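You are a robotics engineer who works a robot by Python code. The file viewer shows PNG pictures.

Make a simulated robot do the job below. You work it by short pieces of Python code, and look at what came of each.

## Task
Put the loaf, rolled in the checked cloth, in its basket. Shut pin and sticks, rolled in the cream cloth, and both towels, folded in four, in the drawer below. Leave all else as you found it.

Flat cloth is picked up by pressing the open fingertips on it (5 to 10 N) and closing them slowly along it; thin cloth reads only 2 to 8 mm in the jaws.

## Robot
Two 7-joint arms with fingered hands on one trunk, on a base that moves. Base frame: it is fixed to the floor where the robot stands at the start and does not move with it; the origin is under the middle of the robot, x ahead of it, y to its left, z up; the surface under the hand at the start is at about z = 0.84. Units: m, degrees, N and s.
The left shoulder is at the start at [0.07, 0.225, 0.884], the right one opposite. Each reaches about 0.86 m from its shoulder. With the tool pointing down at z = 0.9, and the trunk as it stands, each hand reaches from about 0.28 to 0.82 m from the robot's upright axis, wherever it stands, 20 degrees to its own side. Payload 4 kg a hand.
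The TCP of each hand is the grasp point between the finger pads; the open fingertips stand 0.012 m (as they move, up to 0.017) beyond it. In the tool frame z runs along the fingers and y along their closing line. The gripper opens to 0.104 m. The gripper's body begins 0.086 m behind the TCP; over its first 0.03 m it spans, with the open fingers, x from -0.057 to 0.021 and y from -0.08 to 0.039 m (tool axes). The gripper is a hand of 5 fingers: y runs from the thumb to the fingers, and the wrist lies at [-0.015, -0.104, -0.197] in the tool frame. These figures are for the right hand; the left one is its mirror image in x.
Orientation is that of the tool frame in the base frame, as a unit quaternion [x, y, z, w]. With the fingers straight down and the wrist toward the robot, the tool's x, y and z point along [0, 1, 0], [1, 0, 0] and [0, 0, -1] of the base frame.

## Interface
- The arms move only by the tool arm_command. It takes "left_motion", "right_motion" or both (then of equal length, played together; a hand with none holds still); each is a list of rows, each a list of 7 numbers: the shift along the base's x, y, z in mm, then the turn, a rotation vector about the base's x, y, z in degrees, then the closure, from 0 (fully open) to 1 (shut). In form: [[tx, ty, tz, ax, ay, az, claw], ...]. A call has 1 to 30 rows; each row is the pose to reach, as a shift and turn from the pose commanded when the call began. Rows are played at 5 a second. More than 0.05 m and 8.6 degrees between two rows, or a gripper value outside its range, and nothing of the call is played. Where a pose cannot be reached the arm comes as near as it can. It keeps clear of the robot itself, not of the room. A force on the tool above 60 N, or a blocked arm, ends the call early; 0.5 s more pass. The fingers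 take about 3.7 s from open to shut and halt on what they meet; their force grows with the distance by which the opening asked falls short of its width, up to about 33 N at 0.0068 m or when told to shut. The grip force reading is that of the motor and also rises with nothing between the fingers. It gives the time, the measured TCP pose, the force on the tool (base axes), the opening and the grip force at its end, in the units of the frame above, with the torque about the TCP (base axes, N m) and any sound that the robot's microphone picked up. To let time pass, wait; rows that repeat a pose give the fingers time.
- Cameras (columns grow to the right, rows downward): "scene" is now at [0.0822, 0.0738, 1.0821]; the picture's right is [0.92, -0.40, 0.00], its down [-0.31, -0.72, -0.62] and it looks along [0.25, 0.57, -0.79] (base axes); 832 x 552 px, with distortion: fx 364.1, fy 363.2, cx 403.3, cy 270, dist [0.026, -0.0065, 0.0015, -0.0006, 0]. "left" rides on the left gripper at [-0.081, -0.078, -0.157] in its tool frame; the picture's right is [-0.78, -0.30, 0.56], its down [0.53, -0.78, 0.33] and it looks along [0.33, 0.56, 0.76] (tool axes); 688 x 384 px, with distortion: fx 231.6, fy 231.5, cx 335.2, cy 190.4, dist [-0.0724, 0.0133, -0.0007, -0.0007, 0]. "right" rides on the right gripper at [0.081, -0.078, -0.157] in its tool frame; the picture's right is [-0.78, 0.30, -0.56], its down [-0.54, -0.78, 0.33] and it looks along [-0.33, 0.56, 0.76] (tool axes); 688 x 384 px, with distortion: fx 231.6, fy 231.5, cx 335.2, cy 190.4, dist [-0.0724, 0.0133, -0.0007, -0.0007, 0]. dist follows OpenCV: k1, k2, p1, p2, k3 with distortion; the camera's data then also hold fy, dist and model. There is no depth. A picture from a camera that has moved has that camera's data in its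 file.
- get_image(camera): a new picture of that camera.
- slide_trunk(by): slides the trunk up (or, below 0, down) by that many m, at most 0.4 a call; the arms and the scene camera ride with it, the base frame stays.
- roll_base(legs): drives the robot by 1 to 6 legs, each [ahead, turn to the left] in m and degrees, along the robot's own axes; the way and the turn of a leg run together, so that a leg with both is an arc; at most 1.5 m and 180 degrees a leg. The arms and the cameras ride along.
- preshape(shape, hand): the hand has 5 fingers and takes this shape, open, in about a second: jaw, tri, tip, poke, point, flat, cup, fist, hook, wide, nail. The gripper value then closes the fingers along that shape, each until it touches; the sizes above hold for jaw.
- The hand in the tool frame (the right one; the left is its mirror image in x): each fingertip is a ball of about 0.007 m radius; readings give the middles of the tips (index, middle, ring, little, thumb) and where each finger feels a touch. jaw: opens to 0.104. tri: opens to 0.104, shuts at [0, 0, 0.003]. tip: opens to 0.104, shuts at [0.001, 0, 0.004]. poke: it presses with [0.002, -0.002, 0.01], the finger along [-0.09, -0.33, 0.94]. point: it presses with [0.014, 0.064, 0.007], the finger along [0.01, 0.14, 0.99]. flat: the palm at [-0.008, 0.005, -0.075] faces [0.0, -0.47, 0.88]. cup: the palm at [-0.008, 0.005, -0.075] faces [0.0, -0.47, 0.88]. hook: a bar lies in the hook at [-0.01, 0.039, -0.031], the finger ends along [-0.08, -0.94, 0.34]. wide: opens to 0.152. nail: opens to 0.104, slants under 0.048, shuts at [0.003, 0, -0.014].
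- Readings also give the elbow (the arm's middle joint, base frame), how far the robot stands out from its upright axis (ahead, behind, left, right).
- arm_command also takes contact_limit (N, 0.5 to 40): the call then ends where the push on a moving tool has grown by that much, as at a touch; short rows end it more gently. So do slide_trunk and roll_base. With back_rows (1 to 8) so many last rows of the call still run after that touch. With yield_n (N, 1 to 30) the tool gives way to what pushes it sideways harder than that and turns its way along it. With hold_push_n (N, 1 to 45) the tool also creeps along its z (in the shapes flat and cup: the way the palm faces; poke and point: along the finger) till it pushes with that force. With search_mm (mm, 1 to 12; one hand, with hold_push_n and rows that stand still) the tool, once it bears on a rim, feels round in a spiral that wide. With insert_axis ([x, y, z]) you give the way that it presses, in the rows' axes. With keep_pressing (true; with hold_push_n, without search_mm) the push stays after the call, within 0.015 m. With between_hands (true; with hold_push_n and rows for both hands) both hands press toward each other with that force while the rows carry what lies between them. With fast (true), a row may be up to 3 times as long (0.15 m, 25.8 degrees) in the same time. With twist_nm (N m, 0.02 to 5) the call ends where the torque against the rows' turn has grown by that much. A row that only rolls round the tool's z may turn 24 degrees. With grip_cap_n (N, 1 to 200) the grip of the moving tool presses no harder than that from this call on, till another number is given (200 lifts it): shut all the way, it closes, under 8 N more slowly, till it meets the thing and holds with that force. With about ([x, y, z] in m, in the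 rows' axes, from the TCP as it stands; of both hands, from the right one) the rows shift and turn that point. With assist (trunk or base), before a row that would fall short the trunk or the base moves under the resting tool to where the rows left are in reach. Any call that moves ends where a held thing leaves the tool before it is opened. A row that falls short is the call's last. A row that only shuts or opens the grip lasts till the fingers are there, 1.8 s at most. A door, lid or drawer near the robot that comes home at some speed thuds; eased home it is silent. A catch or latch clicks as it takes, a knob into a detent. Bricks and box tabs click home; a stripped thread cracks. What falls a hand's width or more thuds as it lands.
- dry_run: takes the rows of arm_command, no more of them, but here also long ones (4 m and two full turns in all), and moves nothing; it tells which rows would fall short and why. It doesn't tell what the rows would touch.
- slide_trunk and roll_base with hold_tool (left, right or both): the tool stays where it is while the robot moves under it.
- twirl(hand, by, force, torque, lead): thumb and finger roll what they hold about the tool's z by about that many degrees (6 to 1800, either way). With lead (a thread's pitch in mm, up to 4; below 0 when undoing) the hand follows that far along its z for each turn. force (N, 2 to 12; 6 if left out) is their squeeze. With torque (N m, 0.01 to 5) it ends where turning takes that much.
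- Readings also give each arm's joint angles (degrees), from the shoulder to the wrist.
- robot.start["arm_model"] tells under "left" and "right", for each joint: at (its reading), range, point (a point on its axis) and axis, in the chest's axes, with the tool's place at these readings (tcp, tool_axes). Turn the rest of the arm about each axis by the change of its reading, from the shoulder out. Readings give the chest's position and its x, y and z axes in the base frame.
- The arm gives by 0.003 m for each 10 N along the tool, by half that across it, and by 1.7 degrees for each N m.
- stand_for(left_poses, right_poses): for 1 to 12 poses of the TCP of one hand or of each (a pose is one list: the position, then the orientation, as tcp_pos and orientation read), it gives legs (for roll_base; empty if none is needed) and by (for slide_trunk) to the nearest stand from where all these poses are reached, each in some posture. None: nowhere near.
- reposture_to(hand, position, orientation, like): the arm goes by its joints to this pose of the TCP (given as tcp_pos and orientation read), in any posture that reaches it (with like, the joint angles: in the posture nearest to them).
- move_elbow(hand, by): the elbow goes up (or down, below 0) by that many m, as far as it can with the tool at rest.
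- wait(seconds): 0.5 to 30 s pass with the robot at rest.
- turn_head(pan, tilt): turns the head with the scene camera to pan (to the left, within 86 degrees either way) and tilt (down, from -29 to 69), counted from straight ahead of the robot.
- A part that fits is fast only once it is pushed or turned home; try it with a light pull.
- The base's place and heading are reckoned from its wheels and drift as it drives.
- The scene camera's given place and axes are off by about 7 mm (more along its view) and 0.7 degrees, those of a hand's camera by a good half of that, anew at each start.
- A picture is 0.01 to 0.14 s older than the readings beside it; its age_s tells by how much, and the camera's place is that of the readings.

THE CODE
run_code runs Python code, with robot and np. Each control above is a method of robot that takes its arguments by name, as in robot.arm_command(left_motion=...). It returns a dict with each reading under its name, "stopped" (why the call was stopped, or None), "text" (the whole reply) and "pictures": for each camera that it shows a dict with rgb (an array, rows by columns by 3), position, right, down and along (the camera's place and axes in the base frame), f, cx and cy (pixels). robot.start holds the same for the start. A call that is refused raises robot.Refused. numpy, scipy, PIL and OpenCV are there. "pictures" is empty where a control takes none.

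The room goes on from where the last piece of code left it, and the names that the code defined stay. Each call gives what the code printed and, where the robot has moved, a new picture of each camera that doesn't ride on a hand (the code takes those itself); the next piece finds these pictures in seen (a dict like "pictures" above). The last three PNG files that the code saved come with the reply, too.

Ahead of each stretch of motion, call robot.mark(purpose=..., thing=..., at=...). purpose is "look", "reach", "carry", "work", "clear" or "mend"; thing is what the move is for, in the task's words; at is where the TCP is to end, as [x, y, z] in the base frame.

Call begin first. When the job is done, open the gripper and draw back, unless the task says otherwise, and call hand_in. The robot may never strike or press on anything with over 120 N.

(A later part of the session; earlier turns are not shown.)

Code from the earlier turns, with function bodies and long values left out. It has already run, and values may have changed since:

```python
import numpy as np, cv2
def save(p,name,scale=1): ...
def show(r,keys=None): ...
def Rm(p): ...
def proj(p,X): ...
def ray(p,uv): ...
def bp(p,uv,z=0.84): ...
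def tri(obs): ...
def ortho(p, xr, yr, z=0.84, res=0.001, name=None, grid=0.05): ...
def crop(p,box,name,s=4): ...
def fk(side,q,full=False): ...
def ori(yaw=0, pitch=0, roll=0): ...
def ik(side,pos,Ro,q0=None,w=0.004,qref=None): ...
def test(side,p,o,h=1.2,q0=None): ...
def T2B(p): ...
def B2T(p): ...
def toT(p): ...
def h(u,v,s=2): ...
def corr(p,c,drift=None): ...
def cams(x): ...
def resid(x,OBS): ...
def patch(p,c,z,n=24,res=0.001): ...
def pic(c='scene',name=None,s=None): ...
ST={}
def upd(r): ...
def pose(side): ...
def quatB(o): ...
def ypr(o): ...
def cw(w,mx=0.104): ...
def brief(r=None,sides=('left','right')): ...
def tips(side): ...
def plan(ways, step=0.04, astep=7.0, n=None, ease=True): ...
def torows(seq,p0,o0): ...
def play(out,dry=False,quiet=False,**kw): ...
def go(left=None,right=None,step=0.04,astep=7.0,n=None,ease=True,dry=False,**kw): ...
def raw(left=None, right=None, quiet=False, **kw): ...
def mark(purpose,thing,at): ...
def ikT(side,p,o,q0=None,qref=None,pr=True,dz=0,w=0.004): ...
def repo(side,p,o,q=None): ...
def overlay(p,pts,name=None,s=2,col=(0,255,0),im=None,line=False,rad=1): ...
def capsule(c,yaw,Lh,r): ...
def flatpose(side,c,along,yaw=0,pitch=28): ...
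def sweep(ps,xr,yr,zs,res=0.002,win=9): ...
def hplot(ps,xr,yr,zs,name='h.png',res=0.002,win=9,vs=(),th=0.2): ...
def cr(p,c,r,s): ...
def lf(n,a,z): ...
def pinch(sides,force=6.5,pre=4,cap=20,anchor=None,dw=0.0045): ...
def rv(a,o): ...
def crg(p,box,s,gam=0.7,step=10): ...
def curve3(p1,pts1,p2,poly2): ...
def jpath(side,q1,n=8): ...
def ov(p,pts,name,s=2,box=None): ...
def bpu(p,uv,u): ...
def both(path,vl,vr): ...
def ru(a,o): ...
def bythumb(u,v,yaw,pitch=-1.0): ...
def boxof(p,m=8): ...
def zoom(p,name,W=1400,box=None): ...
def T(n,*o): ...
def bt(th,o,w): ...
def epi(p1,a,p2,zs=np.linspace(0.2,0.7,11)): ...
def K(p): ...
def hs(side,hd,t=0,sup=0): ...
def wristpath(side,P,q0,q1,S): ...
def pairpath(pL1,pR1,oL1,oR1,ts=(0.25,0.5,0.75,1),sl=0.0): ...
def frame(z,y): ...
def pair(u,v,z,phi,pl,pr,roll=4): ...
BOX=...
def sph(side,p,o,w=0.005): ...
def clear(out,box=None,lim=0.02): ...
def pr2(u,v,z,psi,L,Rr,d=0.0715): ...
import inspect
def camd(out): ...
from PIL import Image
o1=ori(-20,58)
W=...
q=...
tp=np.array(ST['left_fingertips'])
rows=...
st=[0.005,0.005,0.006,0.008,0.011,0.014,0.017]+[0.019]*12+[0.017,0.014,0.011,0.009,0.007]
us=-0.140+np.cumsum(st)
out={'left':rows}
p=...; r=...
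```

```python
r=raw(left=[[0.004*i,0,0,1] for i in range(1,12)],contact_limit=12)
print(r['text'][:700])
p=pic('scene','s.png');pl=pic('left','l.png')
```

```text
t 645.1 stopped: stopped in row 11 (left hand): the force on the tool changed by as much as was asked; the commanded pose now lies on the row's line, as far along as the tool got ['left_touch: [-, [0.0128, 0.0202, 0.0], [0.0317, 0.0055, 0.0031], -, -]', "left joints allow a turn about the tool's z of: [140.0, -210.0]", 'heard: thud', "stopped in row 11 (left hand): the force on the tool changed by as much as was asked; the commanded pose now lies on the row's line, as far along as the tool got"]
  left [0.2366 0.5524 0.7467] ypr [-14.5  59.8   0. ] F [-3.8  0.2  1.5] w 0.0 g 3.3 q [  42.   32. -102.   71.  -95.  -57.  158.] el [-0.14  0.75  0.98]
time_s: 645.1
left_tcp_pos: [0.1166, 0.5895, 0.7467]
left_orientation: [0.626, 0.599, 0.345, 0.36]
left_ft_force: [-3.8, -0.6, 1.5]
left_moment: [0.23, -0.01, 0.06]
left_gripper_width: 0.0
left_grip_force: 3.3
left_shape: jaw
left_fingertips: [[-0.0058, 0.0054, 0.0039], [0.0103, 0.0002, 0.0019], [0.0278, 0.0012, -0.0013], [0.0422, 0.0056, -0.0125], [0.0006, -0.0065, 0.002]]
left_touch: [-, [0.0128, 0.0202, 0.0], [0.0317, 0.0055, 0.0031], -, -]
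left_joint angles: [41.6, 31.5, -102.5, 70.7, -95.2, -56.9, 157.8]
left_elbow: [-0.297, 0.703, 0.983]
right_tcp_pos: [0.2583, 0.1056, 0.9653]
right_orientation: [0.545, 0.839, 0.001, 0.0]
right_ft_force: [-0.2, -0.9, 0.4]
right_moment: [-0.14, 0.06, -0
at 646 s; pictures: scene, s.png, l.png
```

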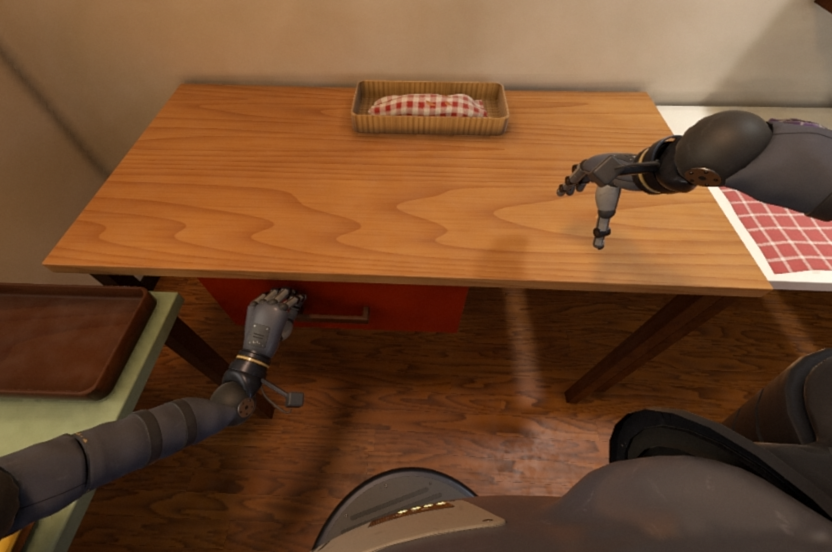

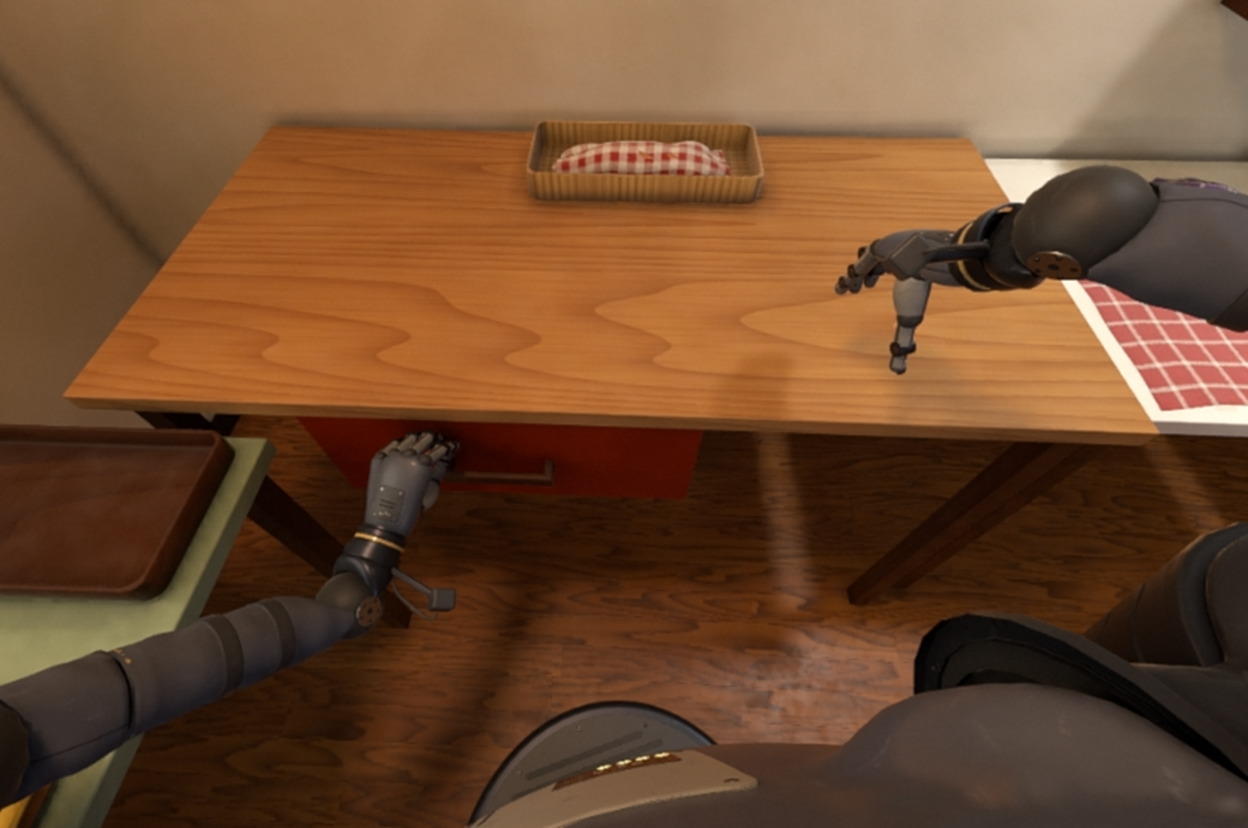

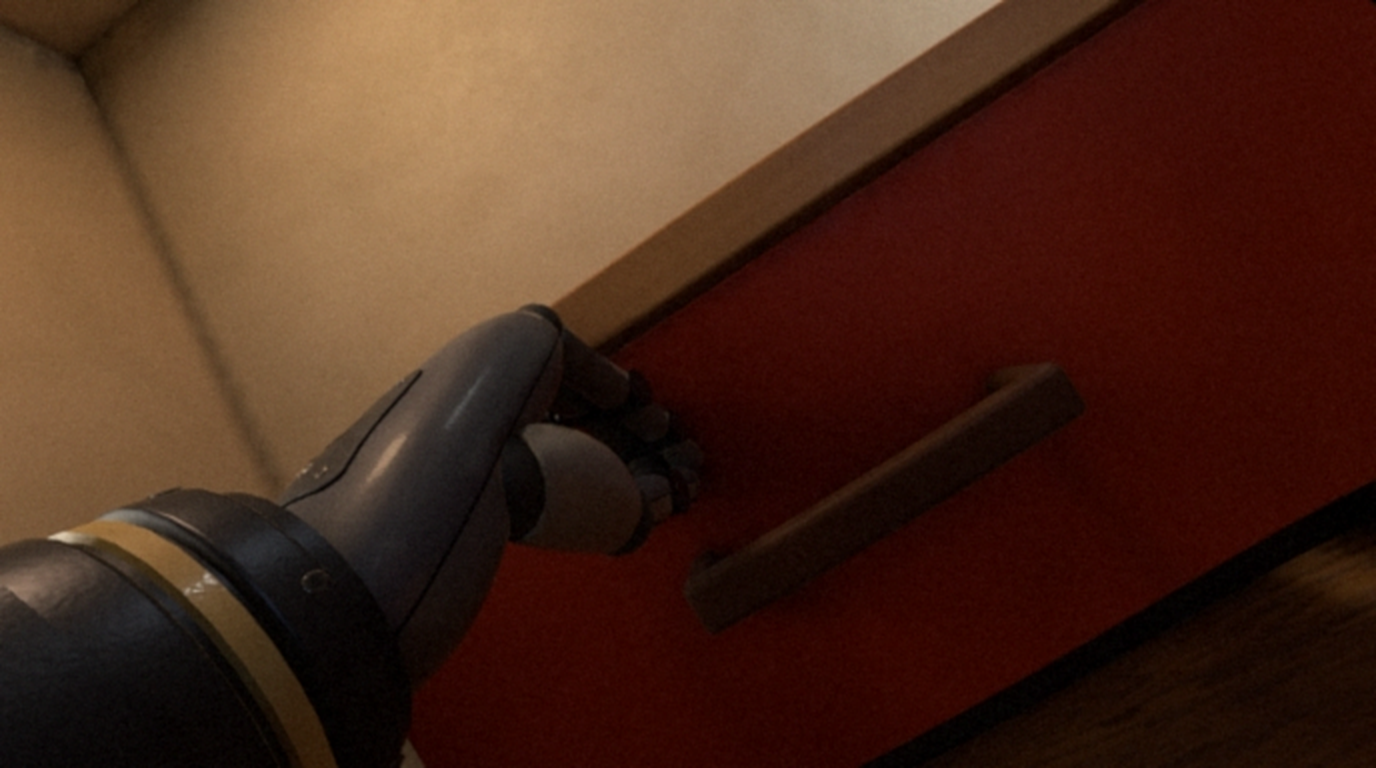

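```python
W=[((0.20,0.553,0.749),ori(-14,60),1),((0.13,0.56,0.765),ori(-16,58),0.6),((0.04,0.57,0.80),ori(-18,54),0)]
out=plan({'left':W},0.03,7,n=18);r=play(out,dry=True)
if 'every row' in r['text']:
    mark('clear','drawer',W[-1][0])
    r=play(out)
    p=pic('scene','s.png');pl=pic('left','l.png');pr_=pic('right')
    Image.fromarray(np.vstack([crg(p,(335,65,525,145),7,0.9),np.array(Image.fromarray(pr_['rgb']).resize((1330,742),Image.BICUBIC))])).save('o.png')
```

```text
18 rows; every row is in reach
left fingertips at the last pose, as now bent (base frame): [[-0.071, 0.562, 0.801], [-0.074, 0.579, 0.799], [-0.074, 0.595, 0.8], [-0.079, 0.611, 0.811], [-0.079, 0.568, 0.793]]
t 651.1 stopped: None ["left joints allow a turn about the tool's z of: [110.0, -220.0]"]
  left [0.0432 0.5717 0.7995] ypr [-17.8  54.1   0. ] F [ 3.7  1.2 -0.1] w 0.101 g 0.1 q [  36.   61. -108.  109. -100.  -59.  144.] el [-0.27  0.84  1.06]
at 651 s; pictures: scene, s.png, l.png, o.png
```

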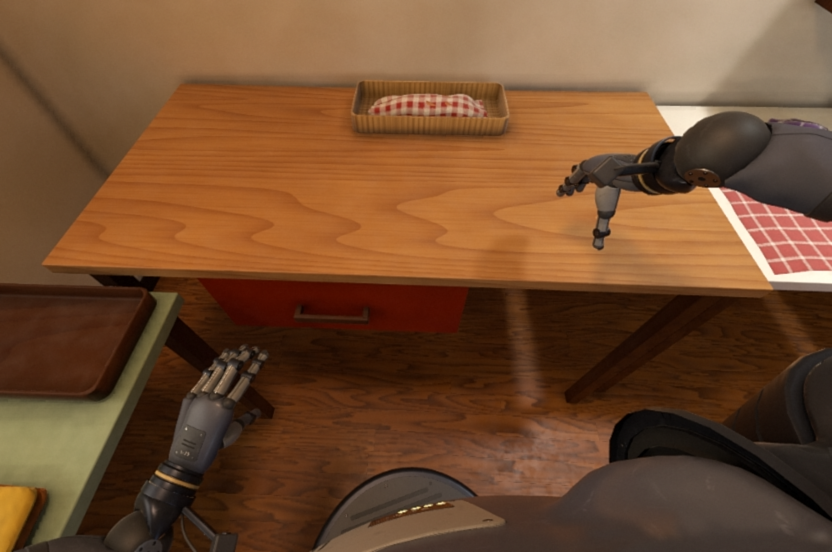

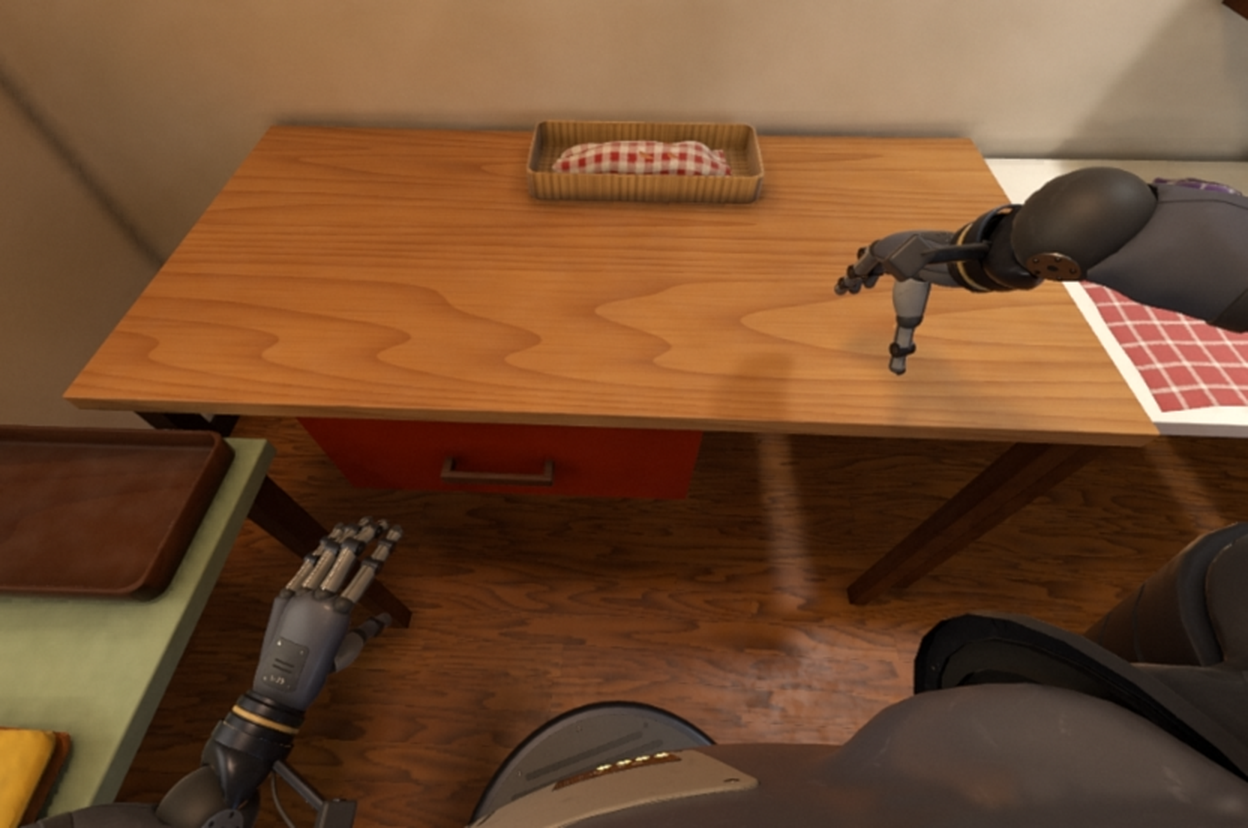

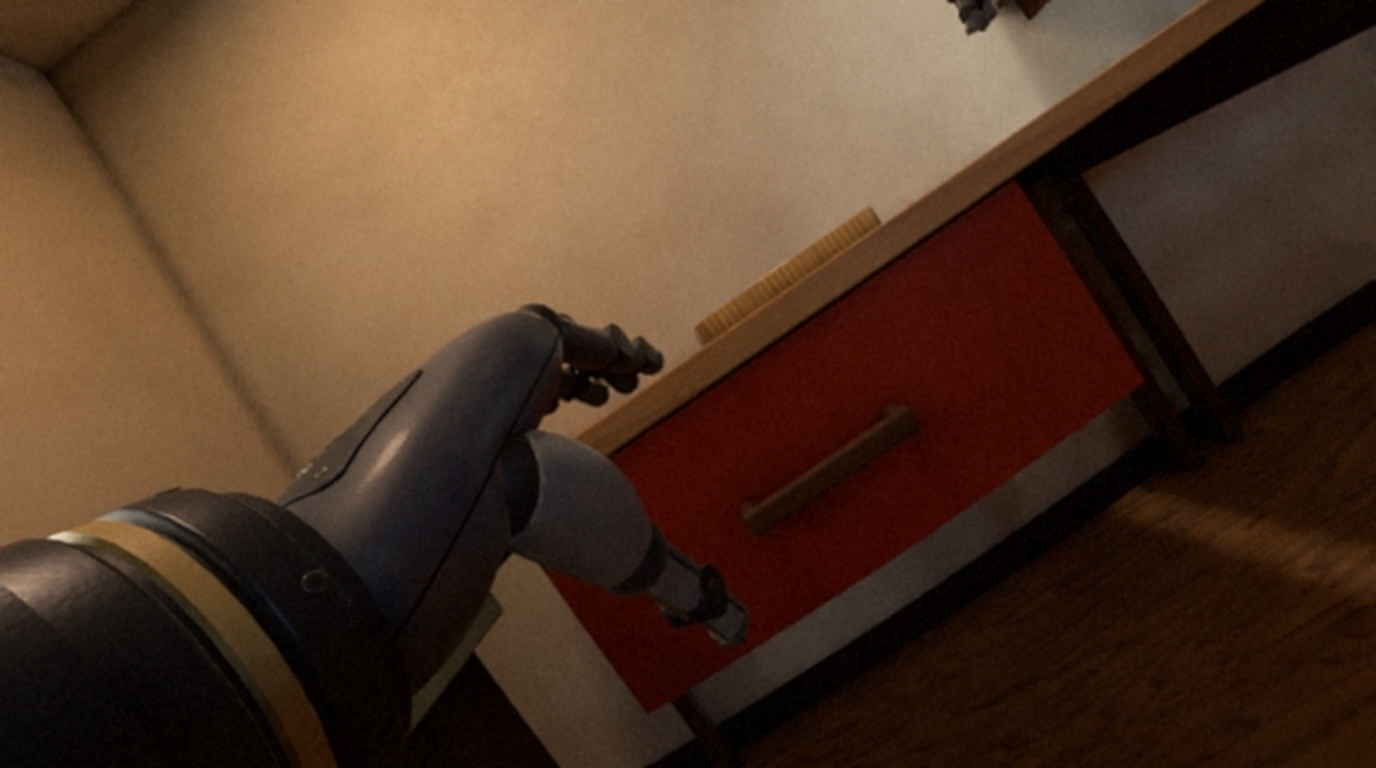

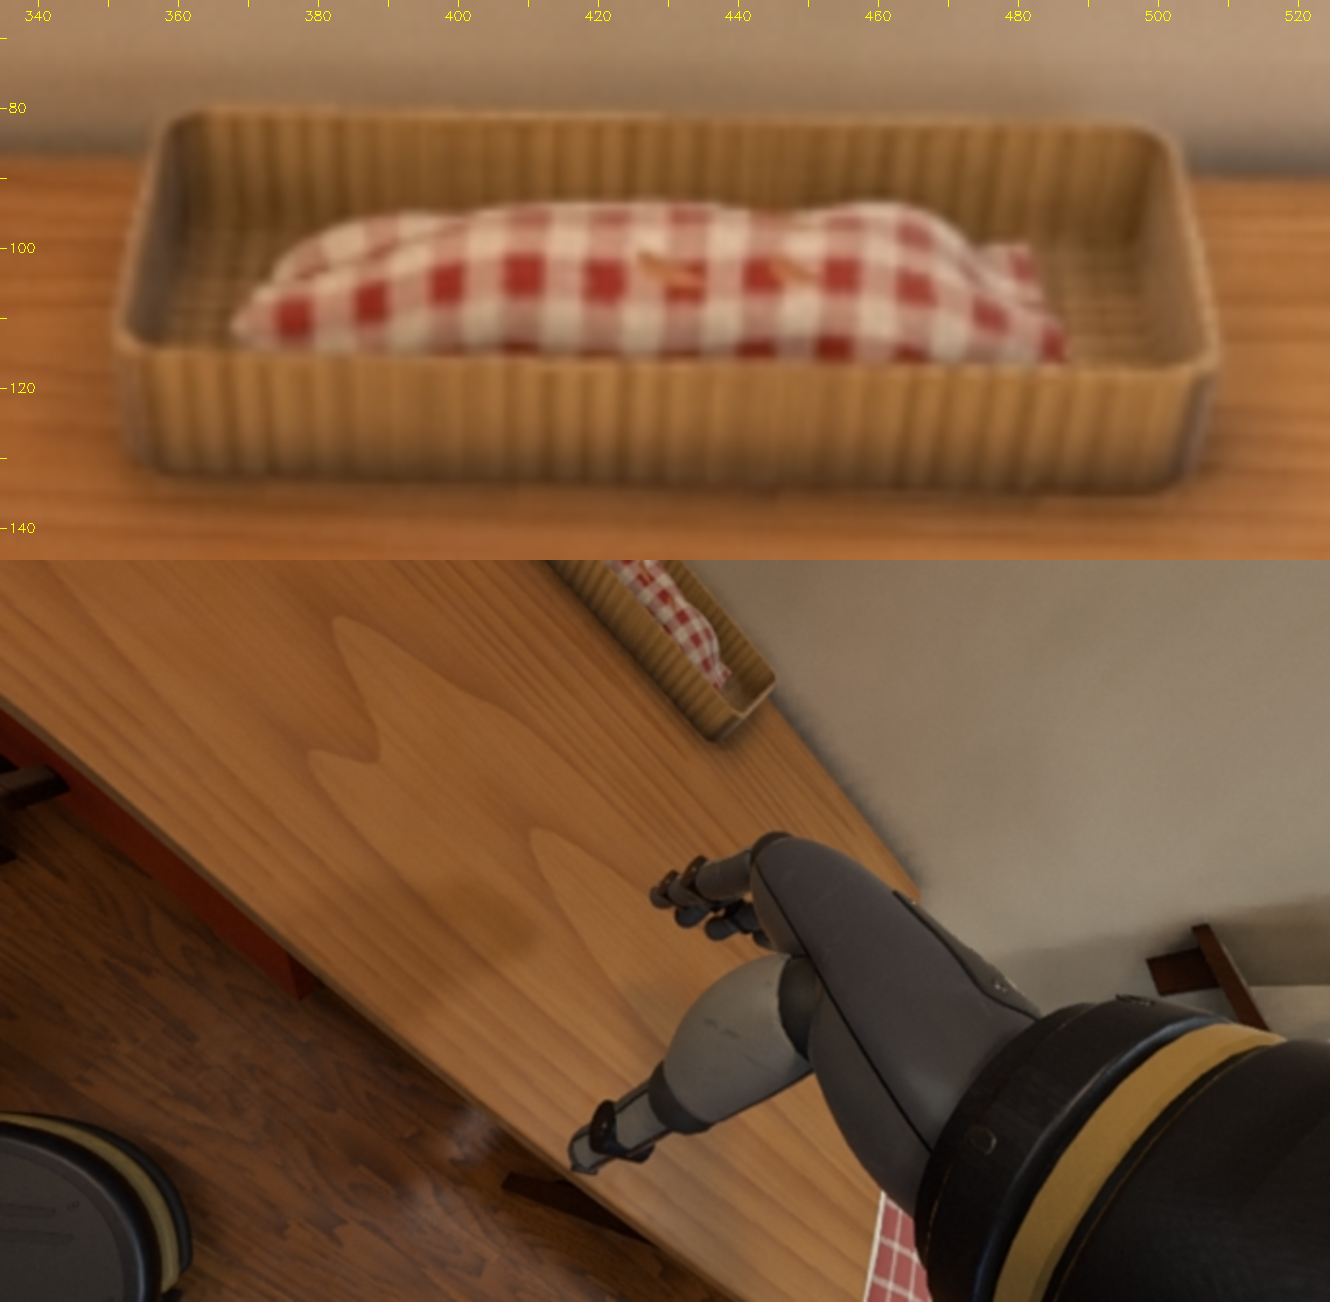

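```python
T('bar left end',(p,h(442,477,1.5)),(pl,h(752,520)))
T('bar right end',(p,h(553,481,1.5)),(pl,h(912,417)))
T('panel lower right',(p,h(687,498,1.5)),(pl,h(1145,382)))
T('panel lower left',(p,h(351,486,1.5)),(pl,h(648,712)))
```

```text
bar left end [0.217  0.5688 0.7023] [0.0017 0.0017]
bar right end [0.2179 0.4135 0.6961] [0.0009 0.0009]
panel lower right [0.2479 0.2064 0.5867] [0.0001 0.0001]
panel lower left [0.2567 0.7521 0.5907] [0.0026 0.0026]
at 651 s; pictures: none, as the robot has not moved
```

Request:
hand_in()

```text
Handed in.
```

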